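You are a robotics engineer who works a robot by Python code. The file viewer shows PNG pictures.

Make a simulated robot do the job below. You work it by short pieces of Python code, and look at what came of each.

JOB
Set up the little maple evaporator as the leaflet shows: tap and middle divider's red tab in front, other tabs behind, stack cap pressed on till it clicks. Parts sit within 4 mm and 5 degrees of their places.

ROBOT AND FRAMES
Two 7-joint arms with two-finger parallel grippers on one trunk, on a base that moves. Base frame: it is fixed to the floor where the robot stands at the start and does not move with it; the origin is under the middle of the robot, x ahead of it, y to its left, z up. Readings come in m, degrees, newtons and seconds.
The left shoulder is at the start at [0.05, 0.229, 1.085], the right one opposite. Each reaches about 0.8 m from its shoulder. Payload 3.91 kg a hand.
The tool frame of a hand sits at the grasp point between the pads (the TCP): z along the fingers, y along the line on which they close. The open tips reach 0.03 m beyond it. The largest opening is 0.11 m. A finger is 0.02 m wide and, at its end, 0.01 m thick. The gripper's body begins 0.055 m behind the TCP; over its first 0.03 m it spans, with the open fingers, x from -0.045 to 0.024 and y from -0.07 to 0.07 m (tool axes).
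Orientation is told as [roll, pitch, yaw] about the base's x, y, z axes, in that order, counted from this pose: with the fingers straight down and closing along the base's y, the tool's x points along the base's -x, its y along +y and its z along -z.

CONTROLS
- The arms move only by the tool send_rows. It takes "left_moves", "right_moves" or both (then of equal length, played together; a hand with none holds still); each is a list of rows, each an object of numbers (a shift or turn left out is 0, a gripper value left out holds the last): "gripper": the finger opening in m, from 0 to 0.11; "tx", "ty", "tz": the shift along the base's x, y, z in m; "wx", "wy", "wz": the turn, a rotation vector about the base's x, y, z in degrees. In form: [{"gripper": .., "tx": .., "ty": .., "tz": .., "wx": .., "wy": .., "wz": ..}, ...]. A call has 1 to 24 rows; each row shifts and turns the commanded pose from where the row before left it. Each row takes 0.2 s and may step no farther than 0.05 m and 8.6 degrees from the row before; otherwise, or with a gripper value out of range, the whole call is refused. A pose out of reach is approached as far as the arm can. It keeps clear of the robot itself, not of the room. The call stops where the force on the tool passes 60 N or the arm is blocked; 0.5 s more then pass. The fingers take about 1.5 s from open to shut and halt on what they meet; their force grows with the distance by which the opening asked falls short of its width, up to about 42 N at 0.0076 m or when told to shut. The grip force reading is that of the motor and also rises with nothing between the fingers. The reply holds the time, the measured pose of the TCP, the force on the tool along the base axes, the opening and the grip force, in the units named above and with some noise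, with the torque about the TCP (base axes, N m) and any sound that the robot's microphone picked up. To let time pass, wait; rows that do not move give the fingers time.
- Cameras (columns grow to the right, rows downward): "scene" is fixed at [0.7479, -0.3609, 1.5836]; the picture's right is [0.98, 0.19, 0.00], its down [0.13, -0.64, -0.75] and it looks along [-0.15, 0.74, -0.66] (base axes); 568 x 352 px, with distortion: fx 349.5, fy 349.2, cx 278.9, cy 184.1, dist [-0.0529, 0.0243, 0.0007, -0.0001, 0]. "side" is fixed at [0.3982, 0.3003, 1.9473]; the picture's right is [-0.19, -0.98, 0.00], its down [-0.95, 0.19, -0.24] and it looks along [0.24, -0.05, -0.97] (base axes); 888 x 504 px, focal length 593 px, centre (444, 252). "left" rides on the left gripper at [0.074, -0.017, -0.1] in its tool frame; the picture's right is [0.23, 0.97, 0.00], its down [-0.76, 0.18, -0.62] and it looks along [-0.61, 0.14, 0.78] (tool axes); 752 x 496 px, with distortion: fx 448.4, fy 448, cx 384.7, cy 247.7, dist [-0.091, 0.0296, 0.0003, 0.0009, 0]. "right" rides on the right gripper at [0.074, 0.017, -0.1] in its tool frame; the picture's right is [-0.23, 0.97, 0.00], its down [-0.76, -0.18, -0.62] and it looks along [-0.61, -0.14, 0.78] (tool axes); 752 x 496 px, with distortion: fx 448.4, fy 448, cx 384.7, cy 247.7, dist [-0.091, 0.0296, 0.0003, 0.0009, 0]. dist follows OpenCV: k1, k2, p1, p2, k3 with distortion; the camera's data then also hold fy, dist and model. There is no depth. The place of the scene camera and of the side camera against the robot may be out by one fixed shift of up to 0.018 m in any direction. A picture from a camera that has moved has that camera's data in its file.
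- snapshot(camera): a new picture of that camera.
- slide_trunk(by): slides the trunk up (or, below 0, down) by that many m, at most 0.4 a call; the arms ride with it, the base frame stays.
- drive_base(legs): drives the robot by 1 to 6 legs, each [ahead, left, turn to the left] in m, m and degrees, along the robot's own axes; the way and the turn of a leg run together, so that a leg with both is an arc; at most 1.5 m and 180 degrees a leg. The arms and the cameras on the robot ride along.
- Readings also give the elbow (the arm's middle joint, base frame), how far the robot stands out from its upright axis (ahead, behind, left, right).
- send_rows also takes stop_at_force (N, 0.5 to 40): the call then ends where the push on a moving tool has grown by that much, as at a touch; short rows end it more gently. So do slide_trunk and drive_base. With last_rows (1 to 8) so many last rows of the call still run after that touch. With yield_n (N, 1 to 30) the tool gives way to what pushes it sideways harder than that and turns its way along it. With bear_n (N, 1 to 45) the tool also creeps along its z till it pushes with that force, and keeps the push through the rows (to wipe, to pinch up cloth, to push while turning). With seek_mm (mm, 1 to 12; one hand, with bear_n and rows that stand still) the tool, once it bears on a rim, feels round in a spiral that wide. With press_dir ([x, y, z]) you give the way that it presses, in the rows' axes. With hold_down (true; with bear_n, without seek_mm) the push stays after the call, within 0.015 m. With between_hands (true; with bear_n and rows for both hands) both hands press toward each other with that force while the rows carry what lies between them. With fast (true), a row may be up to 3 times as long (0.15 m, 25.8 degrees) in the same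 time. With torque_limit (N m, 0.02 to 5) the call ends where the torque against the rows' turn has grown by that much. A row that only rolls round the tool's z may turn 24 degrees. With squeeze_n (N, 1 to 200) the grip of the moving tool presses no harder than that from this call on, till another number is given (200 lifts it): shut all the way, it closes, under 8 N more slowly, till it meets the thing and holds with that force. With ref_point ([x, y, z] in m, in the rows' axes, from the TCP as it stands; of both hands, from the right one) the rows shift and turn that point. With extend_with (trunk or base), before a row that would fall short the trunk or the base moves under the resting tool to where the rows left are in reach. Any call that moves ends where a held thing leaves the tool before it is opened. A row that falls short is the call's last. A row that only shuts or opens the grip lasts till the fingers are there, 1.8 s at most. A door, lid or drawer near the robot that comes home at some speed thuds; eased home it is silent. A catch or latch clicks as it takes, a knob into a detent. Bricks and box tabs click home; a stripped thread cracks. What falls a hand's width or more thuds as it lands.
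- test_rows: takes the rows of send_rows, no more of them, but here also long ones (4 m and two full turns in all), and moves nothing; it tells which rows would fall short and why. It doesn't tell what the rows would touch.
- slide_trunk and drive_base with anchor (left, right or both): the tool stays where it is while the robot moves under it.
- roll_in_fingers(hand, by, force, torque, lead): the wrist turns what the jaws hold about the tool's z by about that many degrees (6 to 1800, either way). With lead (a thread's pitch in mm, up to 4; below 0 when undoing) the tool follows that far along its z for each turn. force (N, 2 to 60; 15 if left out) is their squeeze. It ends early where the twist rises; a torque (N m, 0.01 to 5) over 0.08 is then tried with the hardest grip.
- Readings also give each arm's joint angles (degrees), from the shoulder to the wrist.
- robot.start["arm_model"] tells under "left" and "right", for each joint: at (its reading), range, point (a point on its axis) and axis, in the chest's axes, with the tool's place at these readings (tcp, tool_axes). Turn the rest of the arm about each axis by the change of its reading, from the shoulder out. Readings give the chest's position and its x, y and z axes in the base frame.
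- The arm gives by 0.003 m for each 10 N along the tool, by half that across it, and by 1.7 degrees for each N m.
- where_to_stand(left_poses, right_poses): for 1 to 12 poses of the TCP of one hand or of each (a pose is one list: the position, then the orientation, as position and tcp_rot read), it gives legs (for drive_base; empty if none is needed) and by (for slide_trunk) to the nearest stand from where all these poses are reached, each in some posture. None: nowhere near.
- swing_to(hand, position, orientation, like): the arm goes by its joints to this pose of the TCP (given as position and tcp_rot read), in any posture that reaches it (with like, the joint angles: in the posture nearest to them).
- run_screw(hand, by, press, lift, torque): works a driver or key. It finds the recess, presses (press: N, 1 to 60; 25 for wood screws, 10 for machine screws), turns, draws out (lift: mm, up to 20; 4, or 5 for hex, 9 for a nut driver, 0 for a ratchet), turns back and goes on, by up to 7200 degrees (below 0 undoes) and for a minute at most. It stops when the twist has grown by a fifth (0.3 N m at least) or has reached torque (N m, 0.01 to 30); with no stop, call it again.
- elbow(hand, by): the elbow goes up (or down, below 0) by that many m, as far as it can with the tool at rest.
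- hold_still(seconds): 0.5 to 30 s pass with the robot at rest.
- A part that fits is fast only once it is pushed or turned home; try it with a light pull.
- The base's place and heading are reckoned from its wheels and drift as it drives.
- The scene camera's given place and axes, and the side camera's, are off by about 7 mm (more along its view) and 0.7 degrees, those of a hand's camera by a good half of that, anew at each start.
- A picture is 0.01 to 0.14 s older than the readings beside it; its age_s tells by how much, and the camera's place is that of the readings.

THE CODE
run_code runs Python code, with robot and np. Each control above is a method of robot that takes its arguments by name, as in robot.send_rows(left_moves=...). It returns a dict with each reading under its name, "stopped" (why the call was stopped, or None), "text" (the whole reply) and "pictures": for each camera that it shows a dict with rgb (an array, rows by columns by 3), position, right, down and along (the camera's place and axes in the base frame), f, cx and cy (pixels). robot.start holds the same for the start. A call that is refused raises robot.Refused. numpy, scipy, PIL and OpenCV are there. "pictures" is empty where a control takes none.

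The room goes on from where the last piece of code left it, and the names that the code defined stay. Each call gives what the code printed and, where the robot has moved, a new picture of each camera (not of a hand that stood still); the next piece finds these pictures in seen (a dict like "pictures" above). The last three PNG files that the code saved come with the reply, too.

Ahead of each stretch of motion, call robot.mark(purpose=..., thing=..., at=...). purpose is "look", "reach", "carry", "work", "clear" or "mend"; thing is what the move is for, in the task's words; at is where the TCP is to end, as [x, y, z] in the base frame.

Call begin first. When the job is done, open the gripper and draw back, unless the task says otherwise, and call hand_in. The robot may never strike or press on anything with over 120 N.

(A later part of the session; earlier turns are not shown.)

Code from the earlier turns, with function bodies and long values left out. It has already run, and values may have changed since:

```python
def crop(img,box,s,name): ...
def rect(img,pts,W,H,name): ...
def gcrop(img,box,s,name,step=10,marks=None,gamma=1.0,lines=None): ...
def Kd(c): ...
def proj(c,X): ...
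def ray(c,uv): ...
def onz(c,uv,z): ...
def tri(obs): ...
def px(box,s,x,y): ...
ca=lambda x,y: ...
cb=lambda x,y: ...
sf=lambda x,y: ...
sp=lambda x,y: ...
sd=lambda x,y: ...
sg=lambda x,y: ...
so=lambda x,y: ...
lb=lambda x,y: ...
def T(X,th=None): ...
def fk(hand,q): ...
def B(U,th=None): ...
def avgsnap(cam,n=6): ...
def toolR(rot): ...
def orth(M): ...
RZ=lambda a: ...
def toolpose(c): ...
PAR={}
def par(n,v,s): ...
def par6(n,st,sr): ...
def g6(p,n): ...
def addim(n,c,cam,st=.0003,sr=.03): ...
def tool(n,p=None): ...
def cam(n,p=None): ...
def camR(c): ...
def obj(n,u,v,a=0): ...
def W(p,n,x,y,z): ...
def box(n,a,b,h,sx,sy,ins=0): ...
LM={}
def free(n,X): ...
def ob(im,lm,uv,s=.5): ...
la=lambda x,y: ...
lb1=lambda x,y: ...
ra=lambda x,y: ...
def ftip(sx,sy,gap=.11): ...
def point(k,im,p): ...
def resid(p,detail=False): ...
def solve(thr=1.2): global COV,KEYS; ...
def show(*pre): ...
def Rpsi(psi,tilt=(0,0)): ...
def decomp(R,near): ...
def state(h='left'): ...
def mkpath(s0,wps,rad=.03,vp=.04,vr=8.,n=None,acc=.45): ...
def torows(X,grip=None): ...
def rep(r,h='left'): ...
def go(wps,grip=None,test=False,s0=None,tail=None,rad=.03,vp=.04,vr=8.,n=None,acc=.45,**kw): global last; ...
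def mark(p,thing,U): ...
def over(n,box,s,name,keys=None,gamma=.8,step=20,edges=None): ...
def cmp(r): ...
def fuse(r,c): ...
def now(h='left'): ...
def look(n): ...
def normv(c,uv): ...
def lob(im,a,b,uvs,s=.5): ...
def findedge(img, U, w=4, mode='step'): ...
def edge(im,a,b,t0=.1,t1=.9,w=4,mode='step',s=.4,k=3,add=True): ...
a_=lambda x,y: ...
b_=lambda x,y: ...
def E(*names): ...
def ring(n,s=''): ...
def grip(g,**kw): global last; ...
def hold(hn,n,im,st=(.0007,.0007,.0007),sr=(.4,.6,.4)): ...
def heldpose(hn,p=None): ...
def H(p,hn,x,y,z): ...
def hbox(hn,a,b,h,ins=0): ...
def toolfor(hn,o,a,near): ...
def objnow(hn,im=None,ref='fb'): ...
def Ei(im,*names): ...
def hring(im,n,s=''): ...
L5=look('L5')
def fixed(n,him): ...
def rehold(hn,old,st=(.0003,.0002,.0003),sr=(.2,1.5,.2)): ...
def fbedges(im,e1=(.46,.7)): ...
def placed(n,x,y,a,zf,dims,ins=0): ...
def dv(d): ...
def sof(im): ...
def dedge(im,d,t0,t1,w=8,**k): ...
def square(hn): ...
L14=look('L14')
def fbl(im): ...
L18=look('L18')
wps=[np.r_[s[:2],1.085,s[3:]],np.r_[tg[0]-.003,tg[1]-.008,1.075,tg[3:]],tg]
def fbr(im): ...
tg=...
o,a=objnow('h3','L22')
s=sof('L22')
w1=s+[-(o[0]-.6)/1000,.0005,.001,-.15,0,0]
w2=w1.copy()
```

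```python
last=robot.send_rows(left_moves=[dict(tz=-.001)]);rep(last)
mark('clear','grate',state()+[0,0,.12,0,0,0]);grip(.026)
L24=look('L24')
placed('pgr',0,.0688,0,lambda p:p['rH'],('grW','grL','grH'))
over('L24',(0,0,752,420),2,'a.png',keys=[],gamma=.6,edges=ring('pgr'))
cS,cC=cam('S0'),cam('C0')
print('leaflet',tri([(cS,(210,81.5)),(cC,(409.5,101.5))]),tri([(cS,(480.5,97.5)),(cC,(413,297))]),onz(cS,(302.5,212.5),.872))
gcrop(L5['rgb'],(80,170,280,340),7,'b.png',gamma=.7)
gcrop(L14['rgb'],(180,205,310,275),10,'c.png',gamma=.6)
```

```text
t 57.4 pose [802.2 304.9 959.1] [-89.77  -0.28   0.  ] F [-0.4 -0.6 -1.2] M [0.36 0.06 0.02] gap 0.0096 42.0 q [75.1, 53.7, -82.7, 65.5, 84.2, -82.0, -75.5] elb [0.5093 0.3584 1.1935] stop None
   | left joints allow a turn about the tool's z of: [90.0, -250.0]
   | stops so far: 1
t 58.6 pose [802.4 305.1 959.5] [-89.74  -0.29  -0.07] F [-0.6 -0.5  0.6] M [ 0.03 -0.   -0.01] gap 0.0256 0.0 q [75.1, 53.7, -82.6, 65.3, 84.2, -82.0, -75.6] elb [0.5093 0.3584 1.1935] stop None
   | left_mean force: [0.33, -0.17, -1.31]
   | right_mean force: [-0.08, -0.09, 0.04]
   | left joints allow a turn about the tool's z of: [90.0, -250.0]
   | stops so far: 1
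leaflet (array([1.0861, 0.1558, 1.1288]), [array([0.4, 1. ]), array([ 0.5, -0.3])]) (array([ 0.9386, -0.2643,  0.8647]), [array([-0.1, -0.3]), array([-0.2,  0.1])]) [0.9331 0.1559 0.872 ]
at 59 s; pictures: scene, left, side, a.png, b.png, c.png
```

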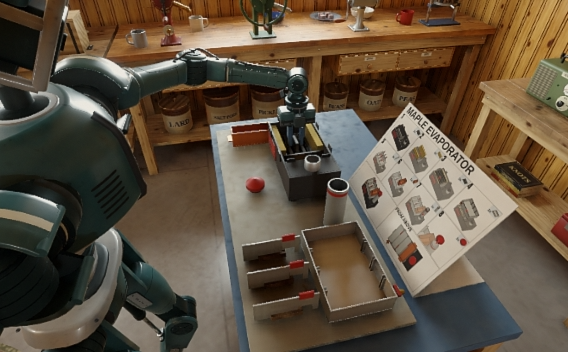

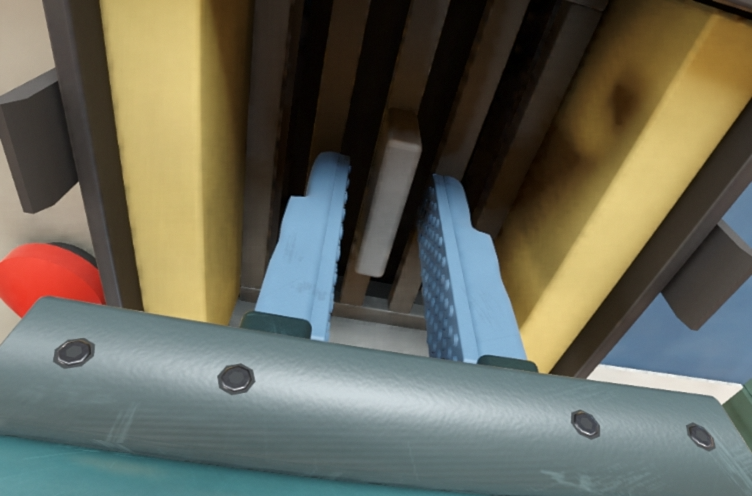

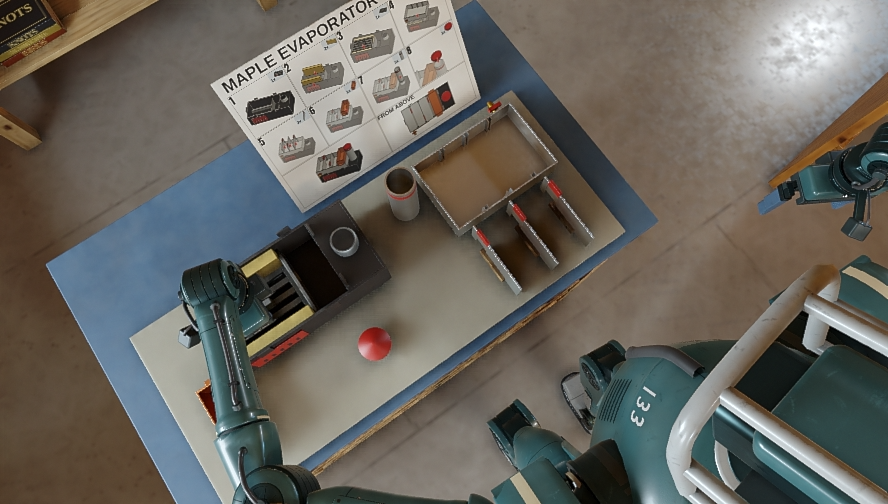

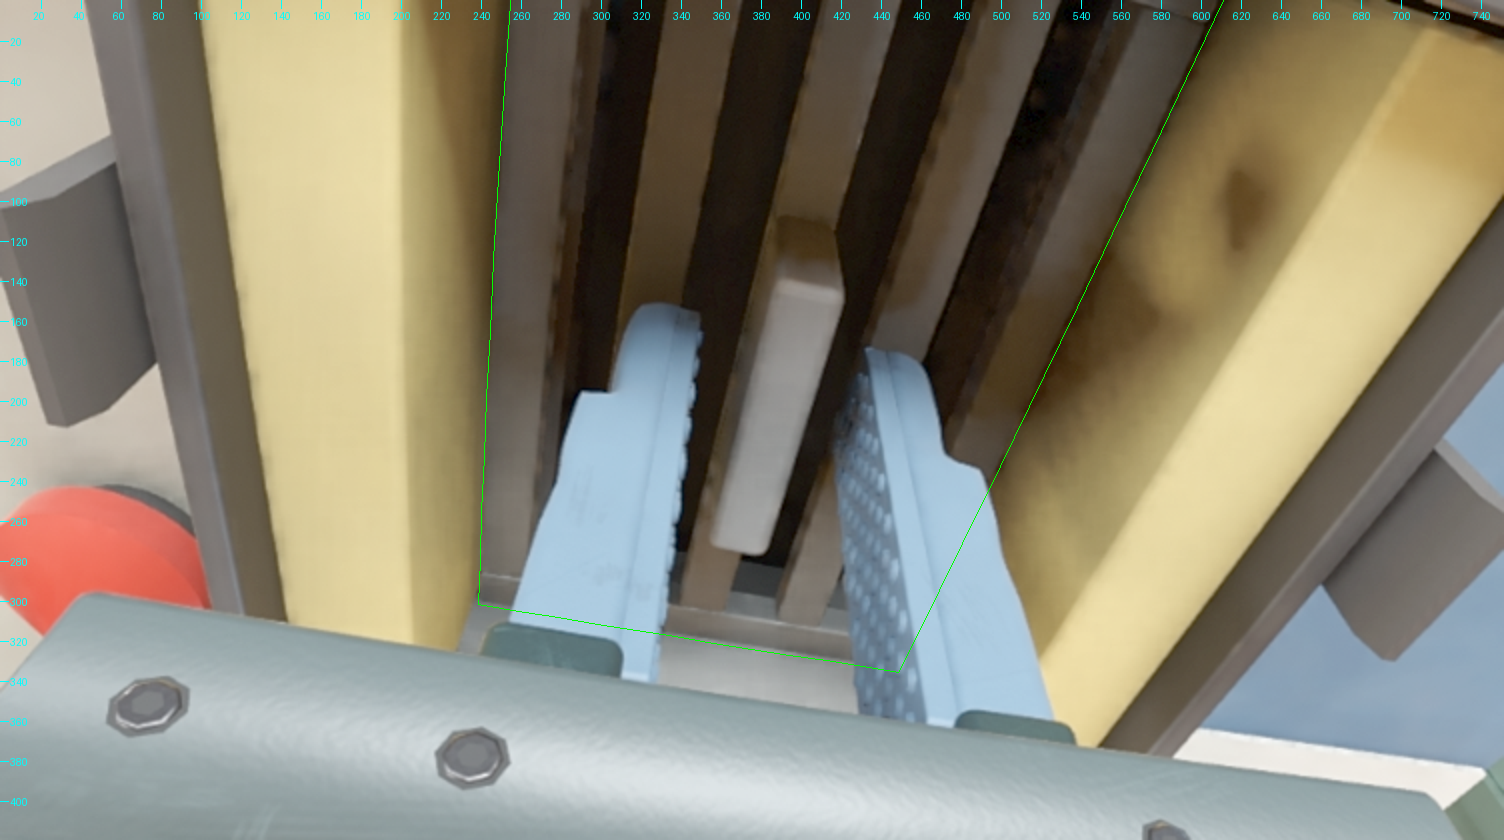

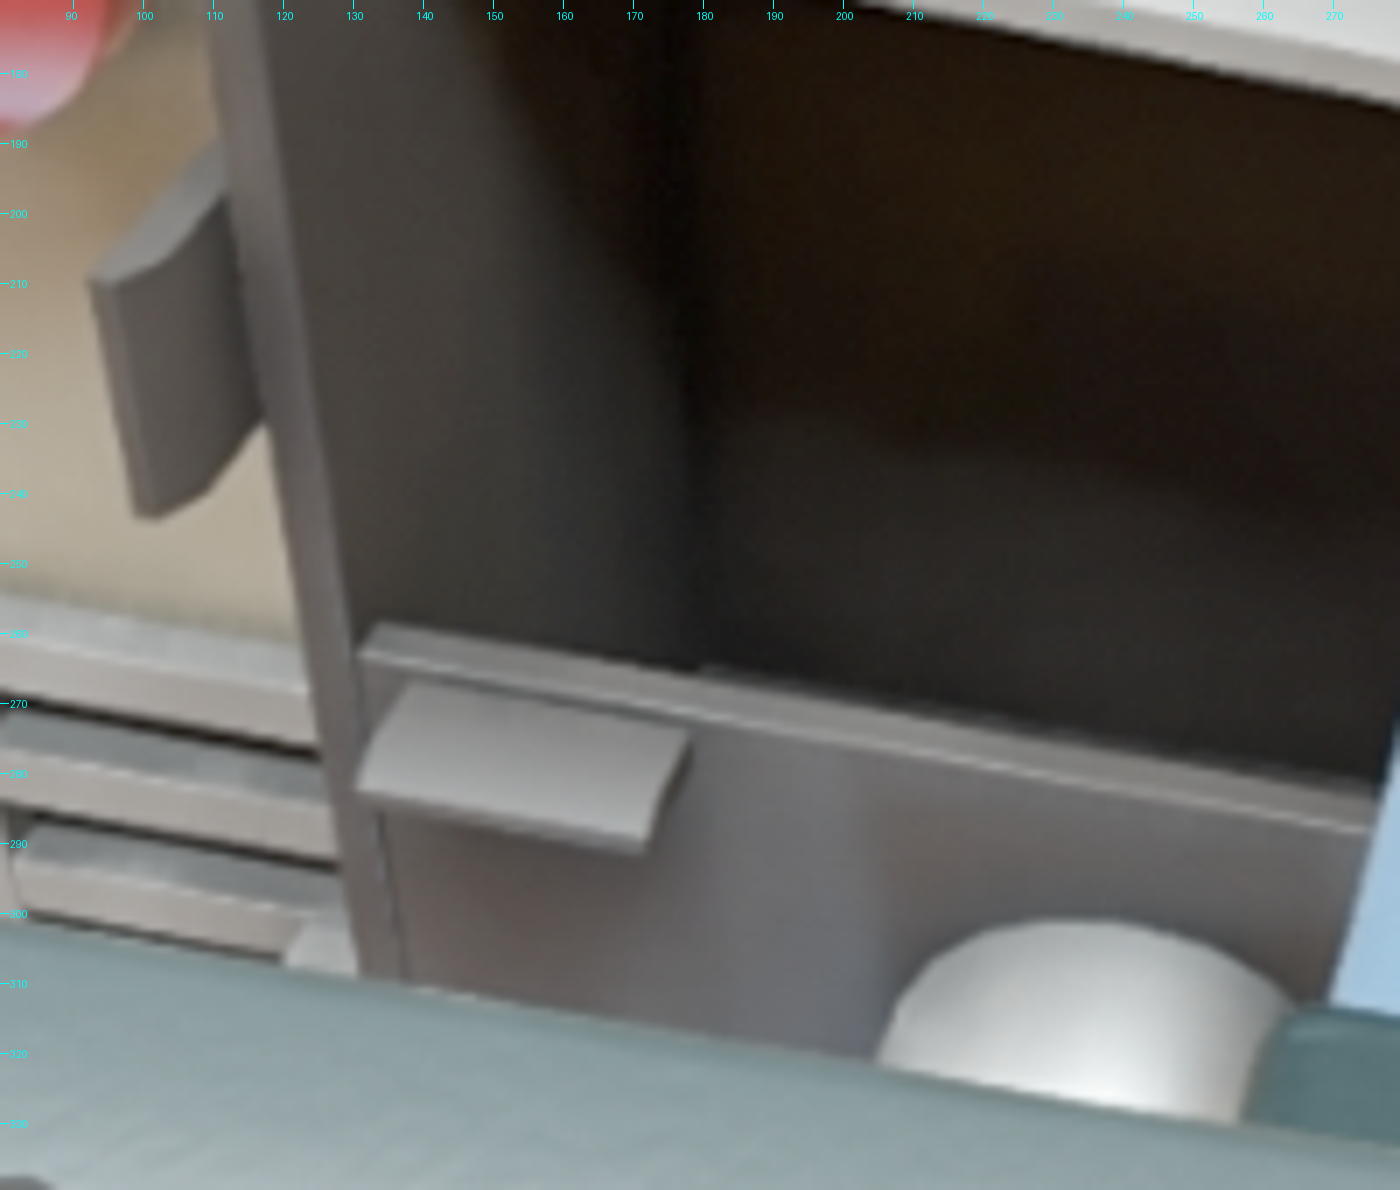

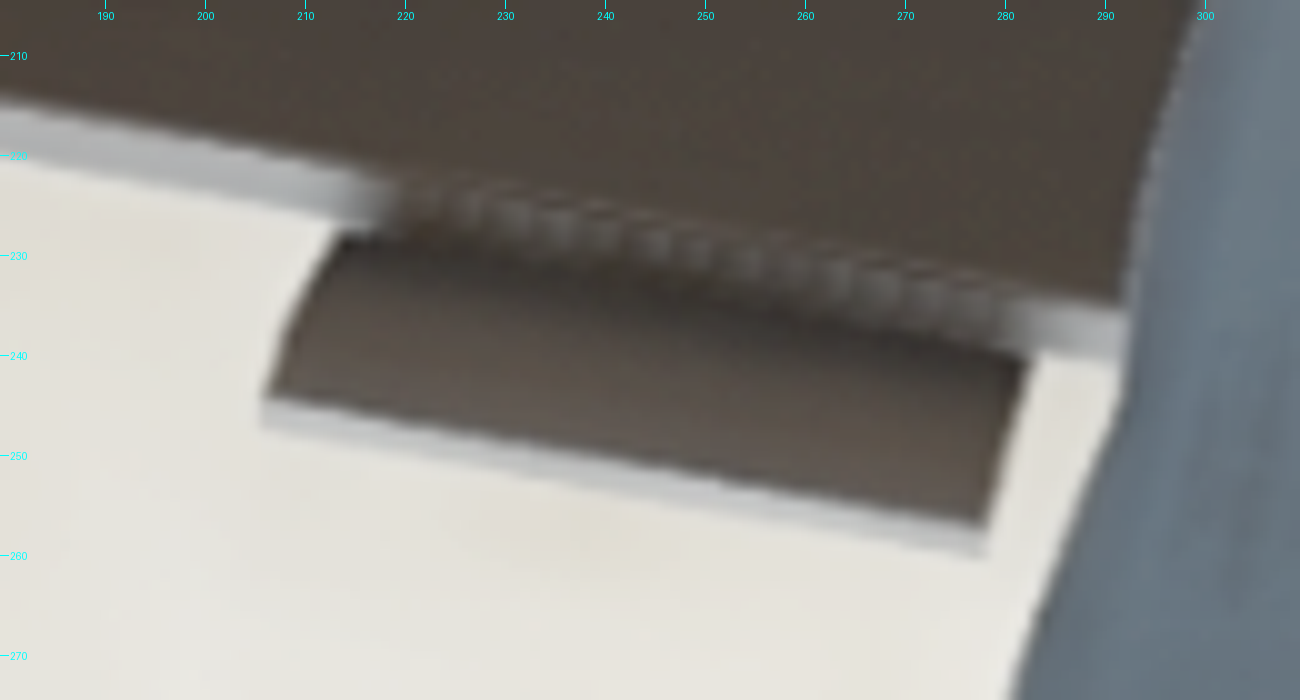

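```python
def loc(X,n='fb'): return RZ(-PAR[n+'_a'])@(np.array(X)-W(PAR,n,0,0,0))*1000
zt=PAR['z0']+PAR['fbH']
print('right guide base',loc(onz(cam('L5'),px((80,170),7,690,733),zt)),loc(onz(cam('L5'),px((80,170),7,410,682),zt)),'deck edge',loc(onz(cam('L5'),px((80,170),7,1000,768),zt)))
for h in (.012,.014,.016): print(h,'top',loc(onz(cam('L5'),px((80,170),7,645,840),zt+h)),loc(onz(cam('L14'),px((180,205),10,262,396),zt+h)),loc(onz(cam('L14'),px((180,205),10,988,526),zt+h)))
zp=PAR['z0']+PAR['panH']
for uv in [la(205,342),la(236,347),la(424,374),la(458,379),la(642,405),la(677,410)]: print('rib',loc(onz(cam('L1'),uv,zp),'pan'))
show('pan','d1','d2')
g4=W(PAR,'pan',-PAR['panW']/2+.0012,.025,.039);psi4=np.degrees(PAR['pan_a'])-90
s=state()
wps=[np.r_[s[:2],1.085,s[3]],[.74,0.0,1.085,psi4],[g4[0],g4[1],1.06,psi4],[g4[0],g4[1],.985,psi4]]
go(wps,test=True,rad=[.06,.08,.04])
mark('reach','pan',g4)
go(wps,rad=[.06,.08,.04],grip={6:.02},vp=.044)
L25=look('L25');fixed('25','L25')
over('L25',(0,0,752,420),2,'a.png',keys=[],gamma=.7,edges=ring('pan')+dv('d1')+dv('d2')+dv('d3'))
over('S25',(180,190,400,390),6,'b.png',keys=[],gamma=.6,edges=ring('pb1')+ring('pb2')+ring('pgr'))
```

```text
right guide base [-40.2527 -77.4999 100.2359] [-65.3166 -77.3622 100.2359] deck edge [-12.3164 -75.0175 100.2359]
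0.012 top [-40.0828 -79.3719 112.2359] [ 20.0447 152.8448 112.2359] [-19.8939 152.7072 112.2359]
0.014 top [-39.2287 -77.1965 114.2359] [ 19.3973 151.0875 114.2359] [-20.1209 150.9512 114.2359]
0.016 top [-38.3747 -75.0212 116.2359] [ 18.75   149.3301 116.2359] [-20.3479 149.1953 116.2359]
rib [-64.0146 -64.1785  49.651 ]
rib [-63.8709 -56.6412  49.651 ]
rib [-63.8228 -10.5476  49.651 ]
rib [-63.7836  -2.2016  49.651 ]
rib [-63.8837  43.0181  49.651 ]
rib [-63.8998  51.6153  49.651 ]
pan_u=800.66±0.38 pan_v=-170.35±0.30 pan_a=0.47±0.08 d1_u=643.92±0.34 d1_v=-82.76±0.32 d1_a=0.12±0.22 d2_u=644.20±0.35 d2_v=-163.16±0.31 d2_a=0.27±0.10 panW=148.57±0.41 panL=225.67±0.41 panH=49.65±0.42
18 rows; every row is in reach
t 62.3 pose [ 726.1 -146.2  982.1] [-89.69   0.14  -0.09] F [-0.5  0.8  0.5] M [ 0.01  0.01 -0.01] gap 0.0195 0.0 q [79.3, 6.4, -87.6, 74.9, 79.3, -88.5, -18.5] elb [0.6097 0.1316 1.1838] stop None
   | left joints allow a turn about the tool's z of: [150.0, -210.0]
   | stops so far: 1
at 62 s; pictures: scene, left, side, a.png, b.png
```

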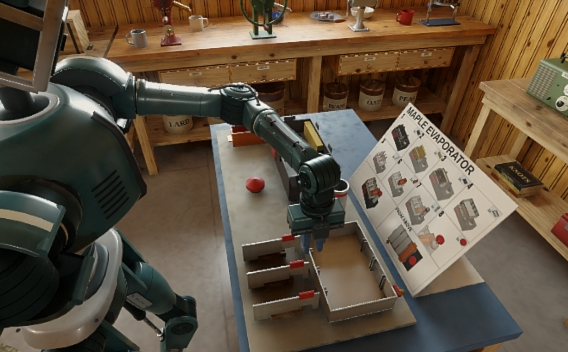

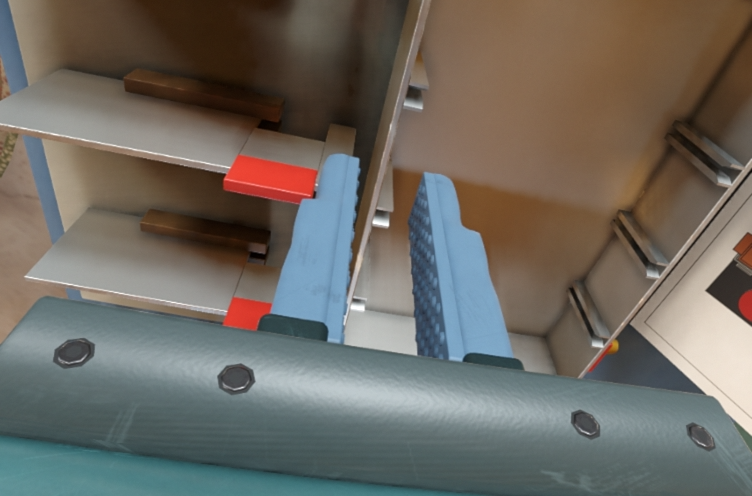

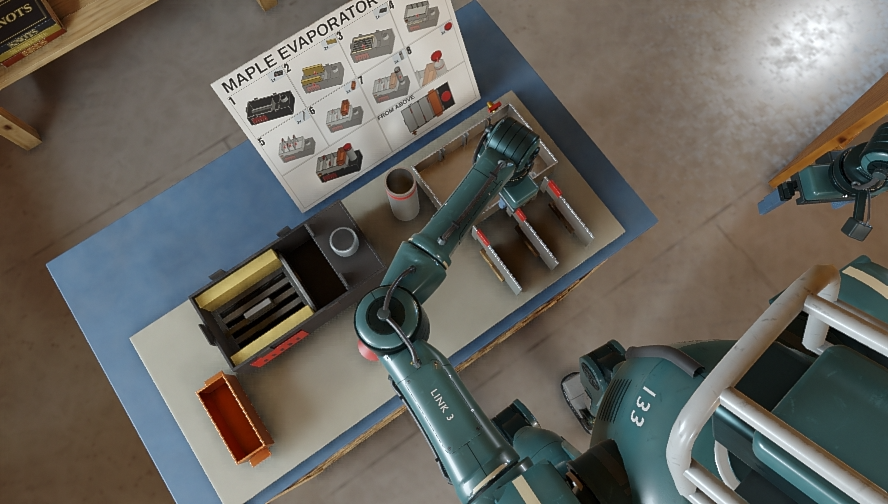

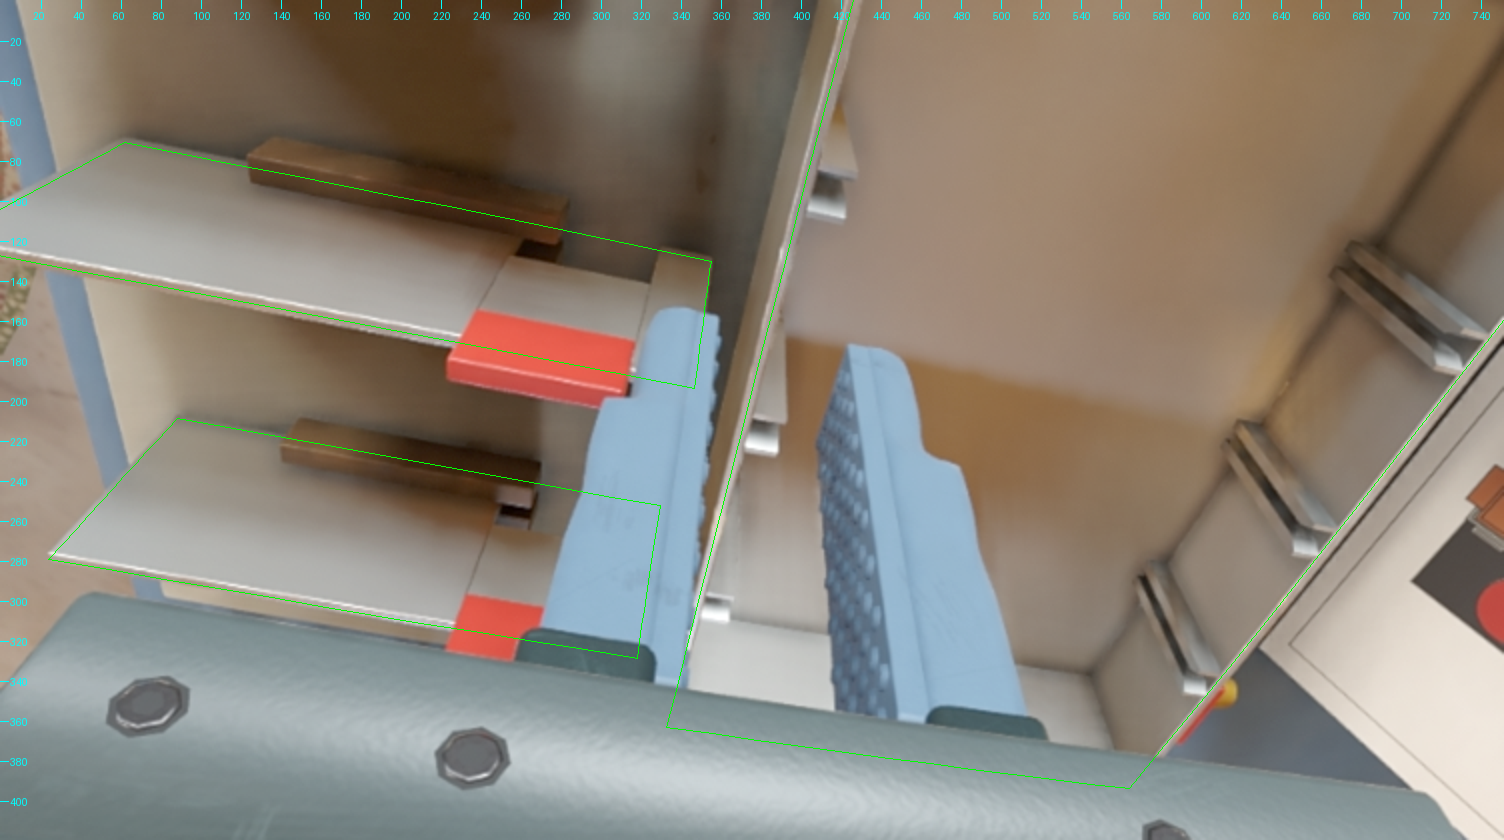

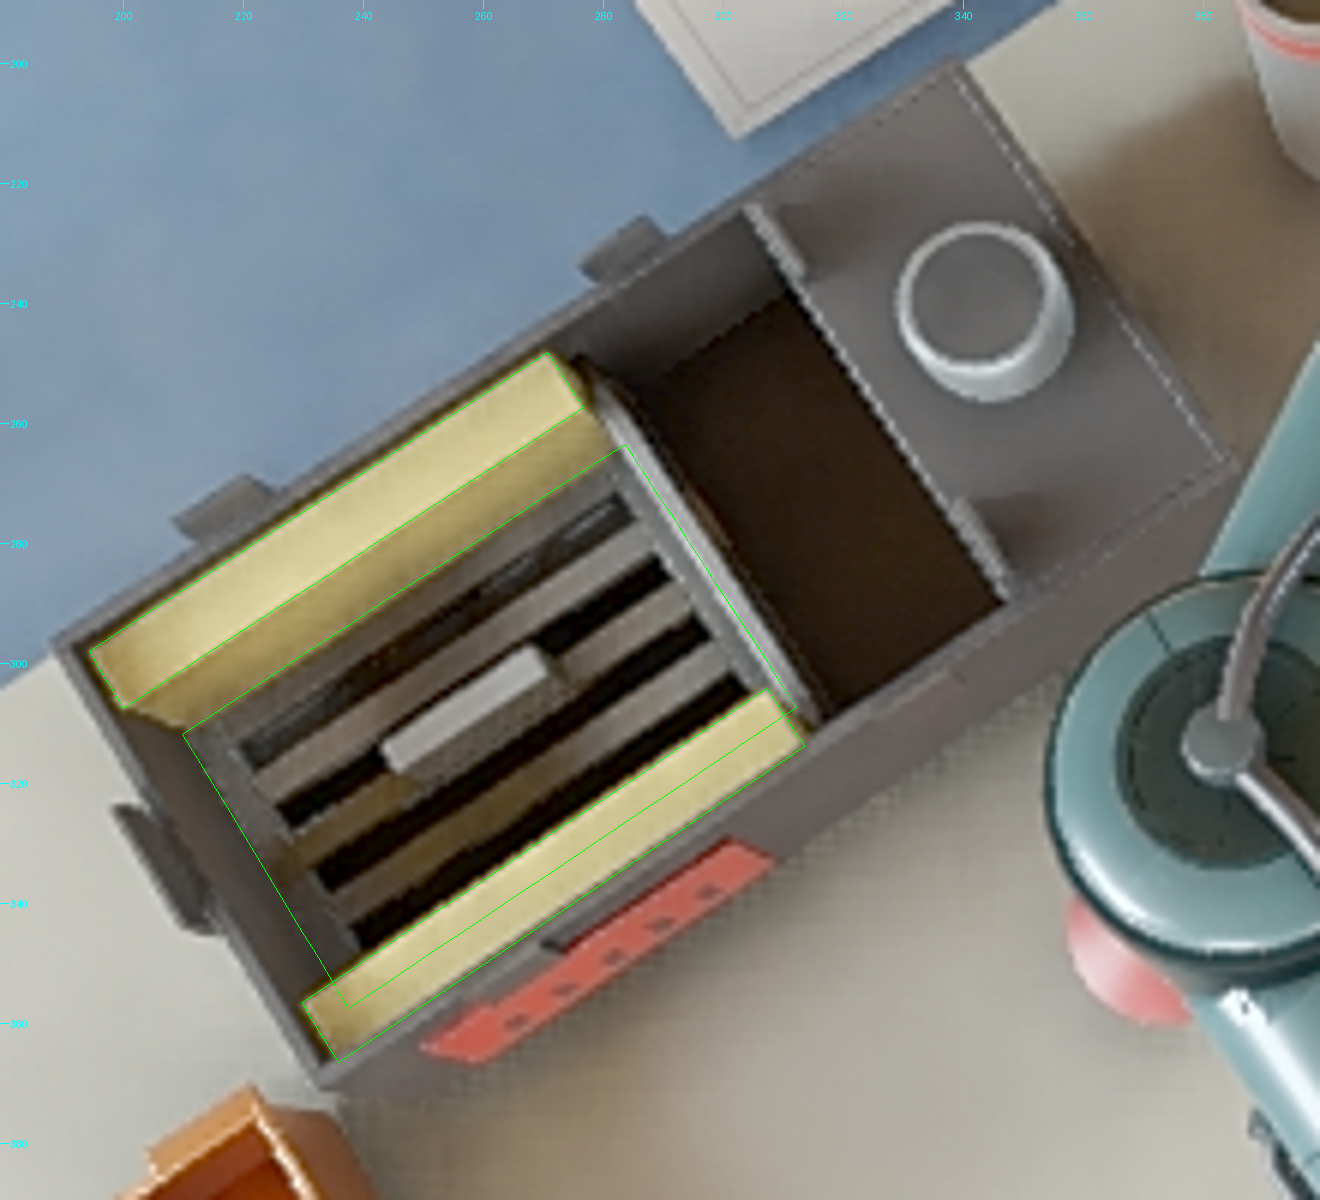

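```python
gcrop(L25['rgb'],(330,20,460,240),6.5,'a.png',step=10)
gcrop(L25['rgb'],(550,100,752,380),5.5,'b.png',step=10)
gcrop(L18['rgb'],(0,130,240,260),6,'c.png',step=10)
```

```text
at 62 s; pictures: a.png, b.png, c.png
```

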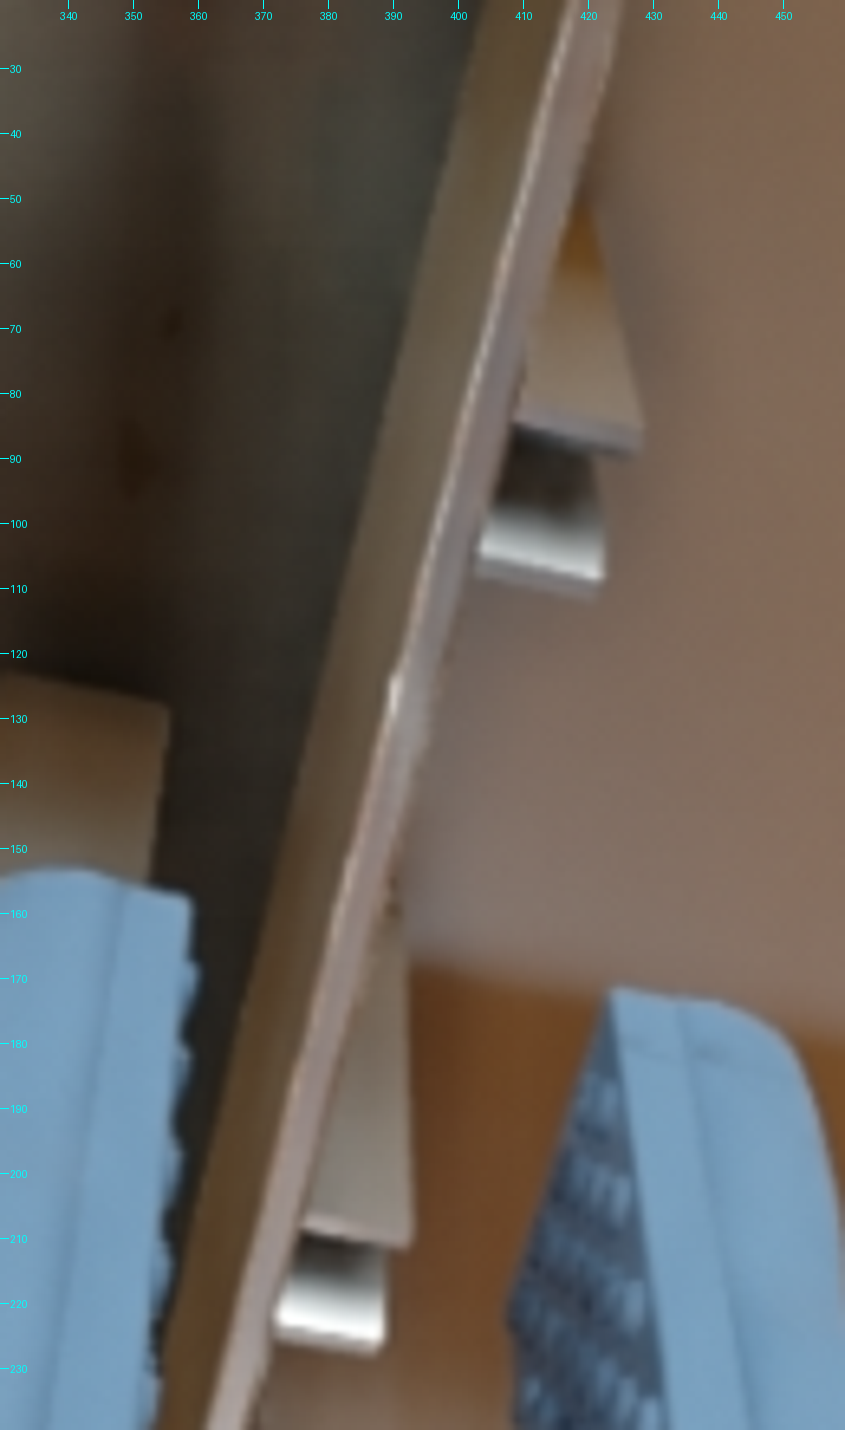

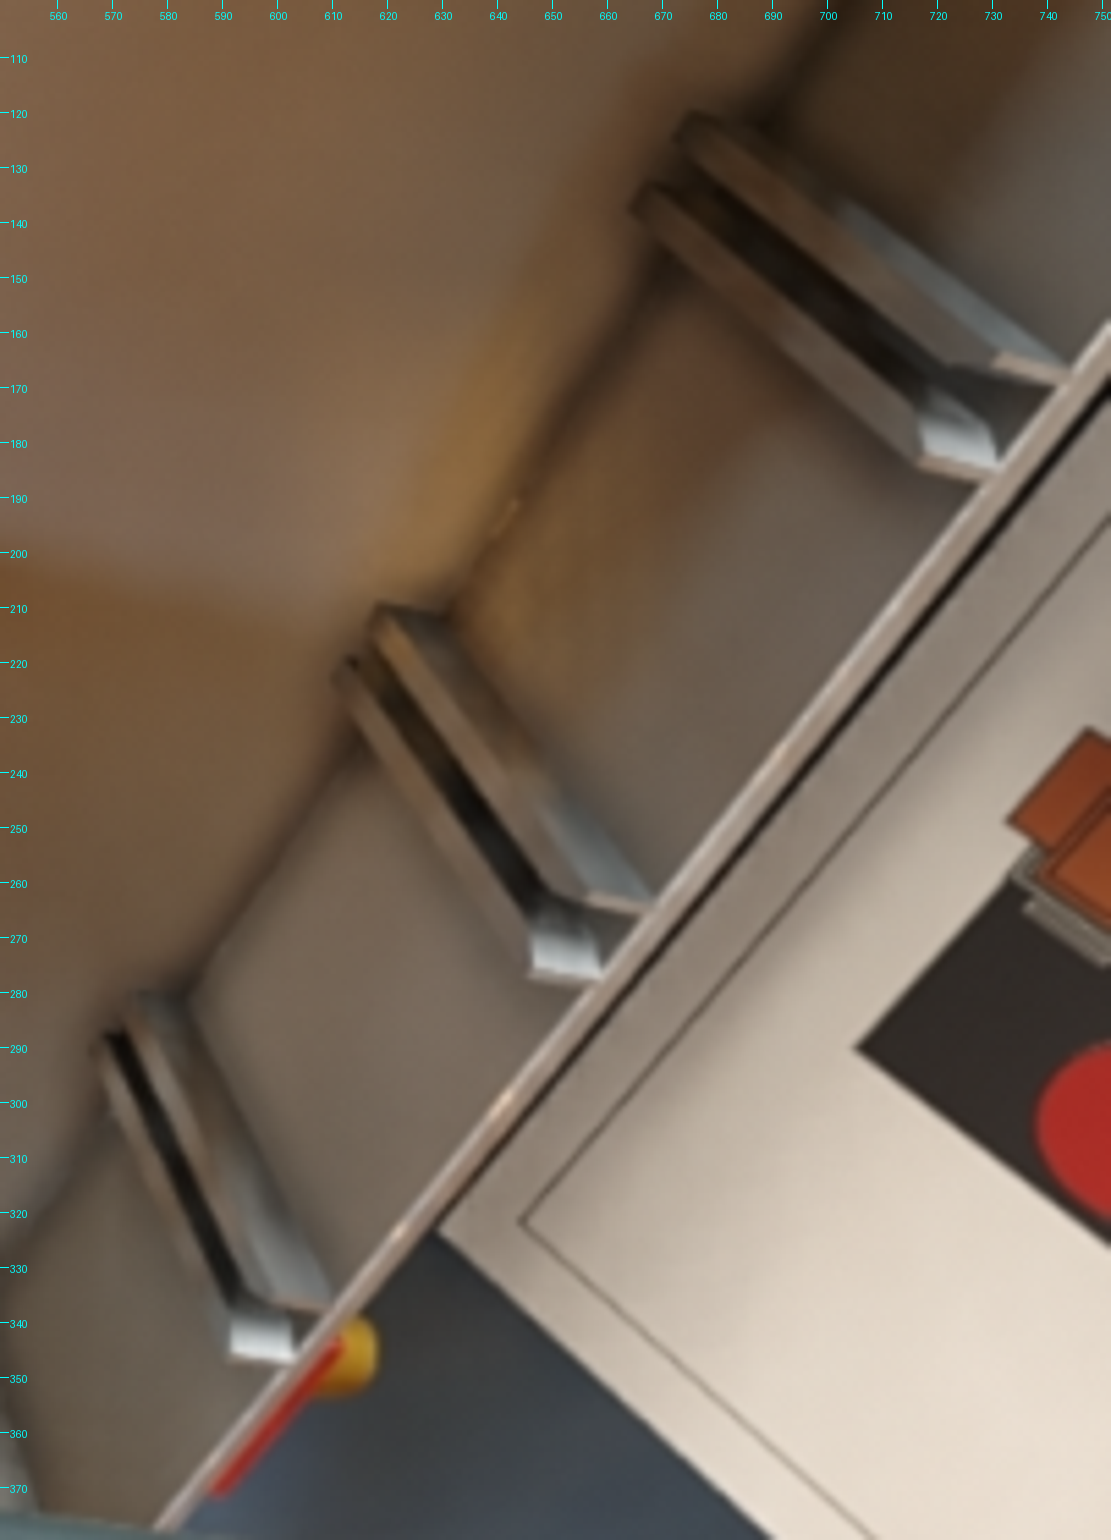

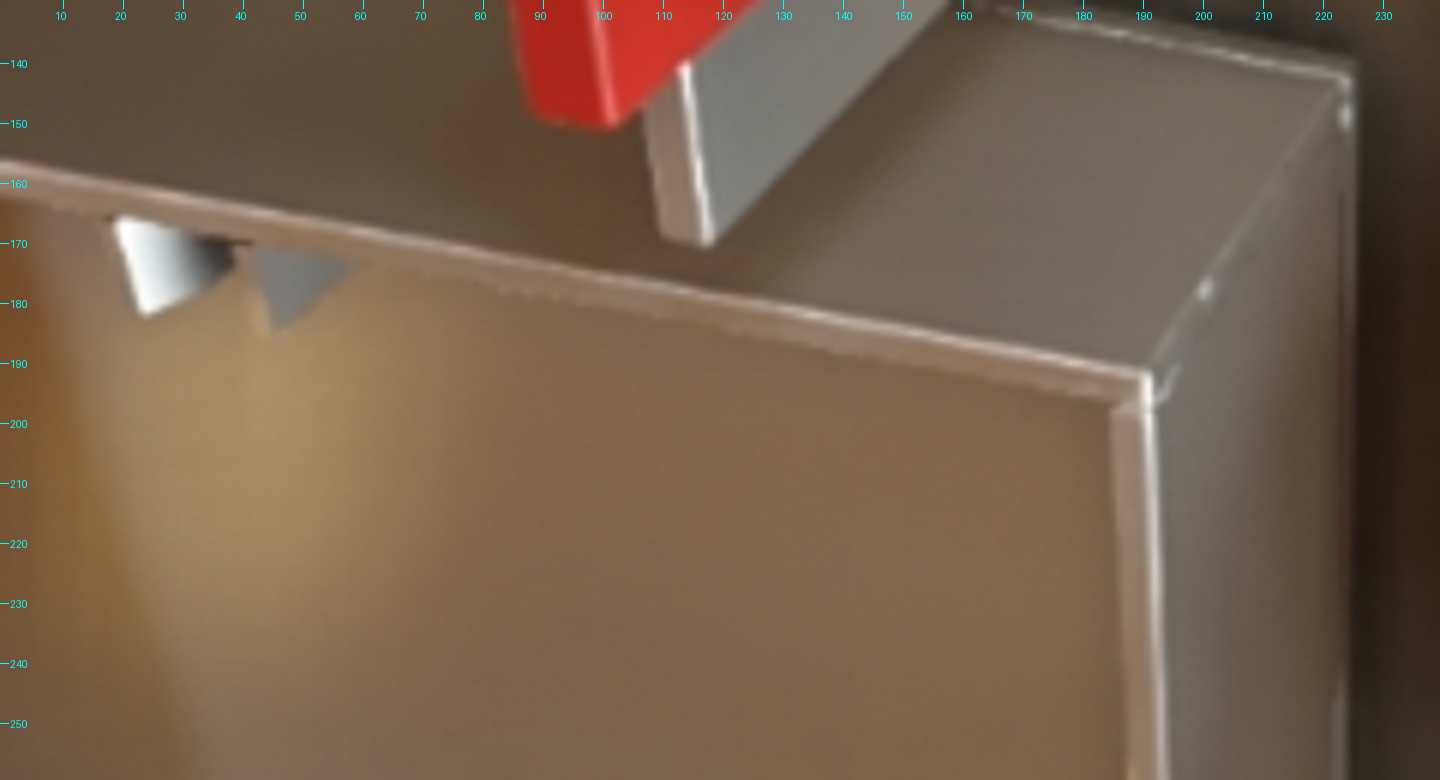

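```python
for n,v in dict(panT=.003,ribD=.008,ribO=.005,s0=-.0604,s1=-.0064,s2=.0473).items(): par(n,v,.002)
def panmodel(D,pre,Wf):
    for nm,sx,sy in(('FR',-1,-1),('FL',-1,1),('BR',1,-1),('BL',1,1)):
        for q,k in(('',.5),('o',0),('i',1)):
            D[f'{pre}{q}_{nm}']=lambda p,sx=sx,sy=sy,k=k:Wf(p,sx*(p['panW']/2-k*p['panT']),sy*(p['panL']/2-k*p['panT']),p['panH'])
        D[f'{pre}_{nm}b']=lambda p,sx=sx,sy=sy:Wf(p,sx*p['panW']/2,sy*p['panL']/2,0)
    for i in range(3):
        for nm,sx in(('F',-1),('B',1)):
            for q,sy in(('R',-1),('L',1)):
                D[f'{pre}s{i}_{nm}{q}']=lambda p,i=i,sx=sx,sy=sy:Wf(p,sx*(p['panW']/2-p['panT']-p['ribD']),p[f's{i}']+sy*p['ribO'],p['panH'])
panmodel(LM,'pan',lambda p,x,y,z:W(p,'pan',x,y,z))
a_=lambda x,y:px((330,20),6.5,x,y); b_=lambda x,y:px((550,100),5.5,x,y); c_=lambda x,y:px((0,130),6,x,y)
for k,uv in dict(pans2_FL=a_(641,444),pans2_FR=a_(601,592),pans1_FL=a_(412,1241),pans1_FR=a_(382,1347),pans2_BL=b_(998,358),pans2_BR=b_(920,463),pans1_BL=b_(587,899),pans1_BR=b_(530,973),pans0_BL=b_(270,1301),pans0_BR=b_(230,1357)).items(): ob('L25',k,uv,.6)
ob('L18','pans2_FR',c_(135,318),.7);ob('L18','pans2_FL',c_(266,335),.7);ob('L18','pano_FL',c_(1151,368),.6);ob('L18','pani_FL',c_(1111,403),.6)
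edge('L25','pano_FR','pano_FL',.45,.8,w=3,mode='up');edge('L25','pani_FR','pani_FL',.6,.8,w=3);edge('L25','pan_FRb','pan_FLb',.35,.75,w=3)
edge('L25','pano_BR','pano_BL',.3,.7,w=3);edge('L25','pani_BR','pani_BL',.1,.7,w=2.5)
edge('L18','pano_FR','pano_FL',.7,.98,w=3);edge('L18','pani_FL','pani_BL',.05,.5,w=3)
edge('L25','d2_FR','d2_BR',.1,.65,w=4);edge('L25','d3_FR','d3_BR',.03,.65,w=3);ob('L25','d3_F',(49/2-.5,556/2-.5),.8)
solve();show('pan','rib','s0','s1','s2','dL','imL25')
over('L25',(330,0,752,390),3.4,'a.png',keys=['pans'],edges=ring('pano')+ring('pani'))
```

```text
L25 pano_FR pano_FL off -0.9 slope -0.4 inl 30/30
L25 pani_FR pani_FL off -1.7 slope 1.2 inl 22/30
L25 pan_FRb pan_FLb off -0.8 slope -0.1 inl 30/30
L25 pano_BR pano_BL off 2.4 slope 1.1 inl 30/30
L25 pani_BR pani_BL off 1.9 slope 0.6 inl 26/29
L18 pano_FR pano_FL off -0.2 slope -0.3 inl 30/30
L18 pani_FL pani_BL off -0.1 slope 0.2 inl 29/29
L25 d2_FR d2_BR off -0.7 slope 0.9 inl 30/30
L25 d3_FR d3_BR off -1.1 slope 1.4 inl 20/30
rms 0.6319160020008878
   S0 d1_B [-0.4 -1.3]
   L1 pre_BR [-1.2  0.8]
   L1 cap [ 1.6 -0.9]
   L18 pans2_FR [-0.1 -1.8]
pan_u=800.87±0.32 pan_v=-170.52±0.27 pan_a=0.47±0.06 panW=149.95±0.31 panL=226.36±0.40 panH=49.79±0.38 dL=141.78±0.29 imL25_t0=0.00±0.27 imL25_r0=-0.04±0.05 imL25_t1=-0.10±0.31 imL25_r1=0.05±0.04 imL25_t2=-0.07±0.27 imL25_r2=0.03±0.04 panT=2.94±0.09 ribD=7.10±0.11 ribO=4.43±0.08 s0=-60.44±0.44 s1=-6.27±0.32 s2=47.80±0.26
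at 62 s; pictures: a.png
```

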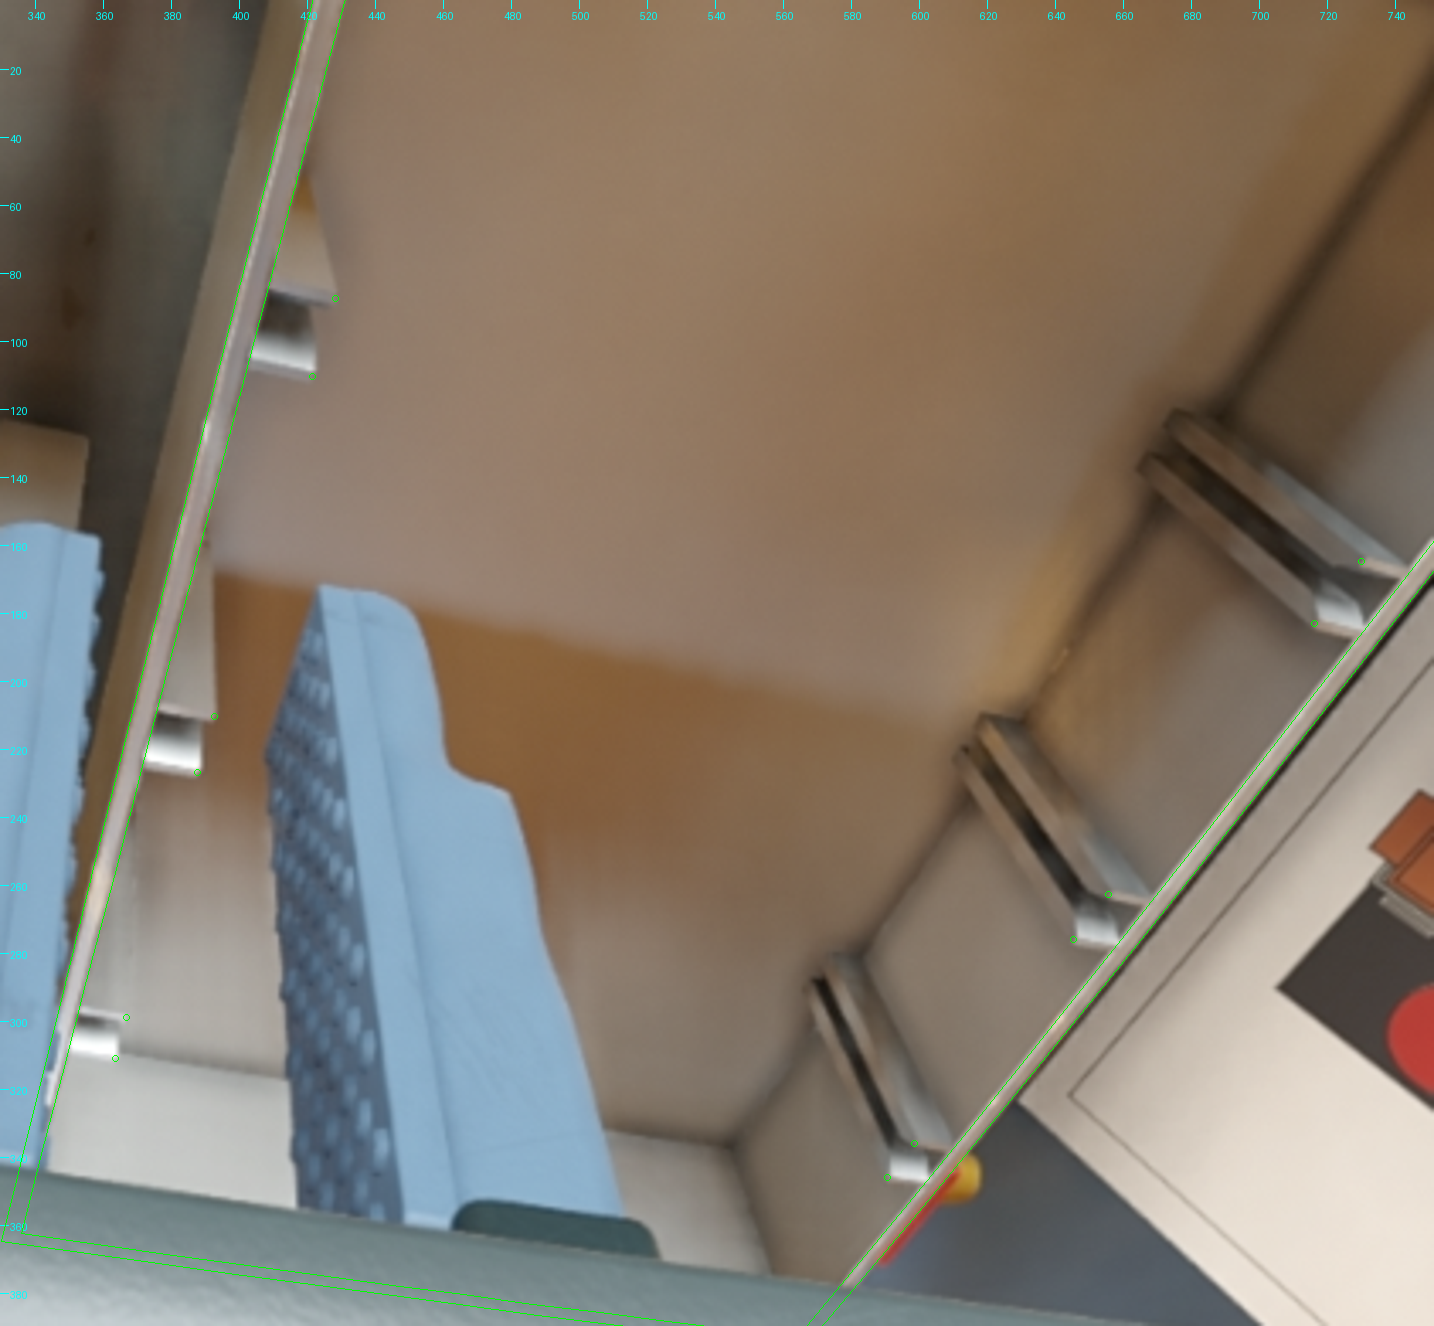

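```python
t,R=tool('L25');c=cam('L25')
for uv in[(407.5,222),(411,280),(417,352),(423,172),(436,270),(449,358)]:
    o,v=ray(c,uv);o=R.T@(o-t);v=R.T@v;print(uv,(o+v*(.0103-o[1])/v[1])*1000)
g4=W(PAR,'pan',-PAR['panW']/2+.0015,.026,.040);psi4=np.degrees(PAR['pan_a'])-90
s=sof('L25');print(g4-s[:3])
w=np.r_[s[:2]+.6*(g4-s[:3])[:2],g4[2],psi4];w1=w.copy();w1[2]=.965
go([w1,w],s0=s,rad=.01,vp=.012,stop_at_force=5)
L26=look('L26');edge('L26','pano_FR','pano_FL',.72,.85,w=5,mode='up');edge('L26','pan_FRb','pan_FLb',.68,.8,w=4);solve()
t,R=tool('L26');off=R.T@(g4-t);print(off)
over('L26',(0,0,752,420),2,'a.png',keys=['pans'],edges=ring('pano')+ring('pani'))
```

```text
(407.5, 222) [-9.3024 10.3    28.0149]
(411, 280) [-9.5972 10.3    -1.1864]
(417, 352) [ -8.4776  10.3    -28.5496]
(423, 172) [10.1642 10.3    28.9888]
(436, 270) [ 10.0651  10.3    -18.5412]
(449, 358) [ 10.8162  10.3    -44.9084]
[ 0.0011  0.0012 -0.0705]
t 65.6 pose [ 728.9 -145.8  911.6] [-89.74   0.11  -0.08] F [-0.6 -0.1 -0.5] M [-0.02  0.01  0.01] gap 0.0195 0.1 q [72.6, 4.7, -90.7, 69.3, 74.3, -82.1, -21.2] elb [0.5994 0.1233 1.1496] stop None
   | left joints allow a turn about the tool's z of: [150.0, -200.0]
   | stops so far: 1
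L26 pano_FR pano_FL off 3.7 slope 1.1 inl 29/30
L26 pan_FRb pan_FLb off 2.0 slope 0.5 inl 30/30
rms 0.6315552183922861
   S0 d1_B [-0.4 -1.3]
   L1 pre_BR [-1.2  0.8]
   L1 cap [ 1.6 -1. ]
   L18 pans2_FR [-0.1 -1.8]
[ 0.0007 -0.0012 -0.0001]
at 66 s; pictures: scene, left, side, a.png
```

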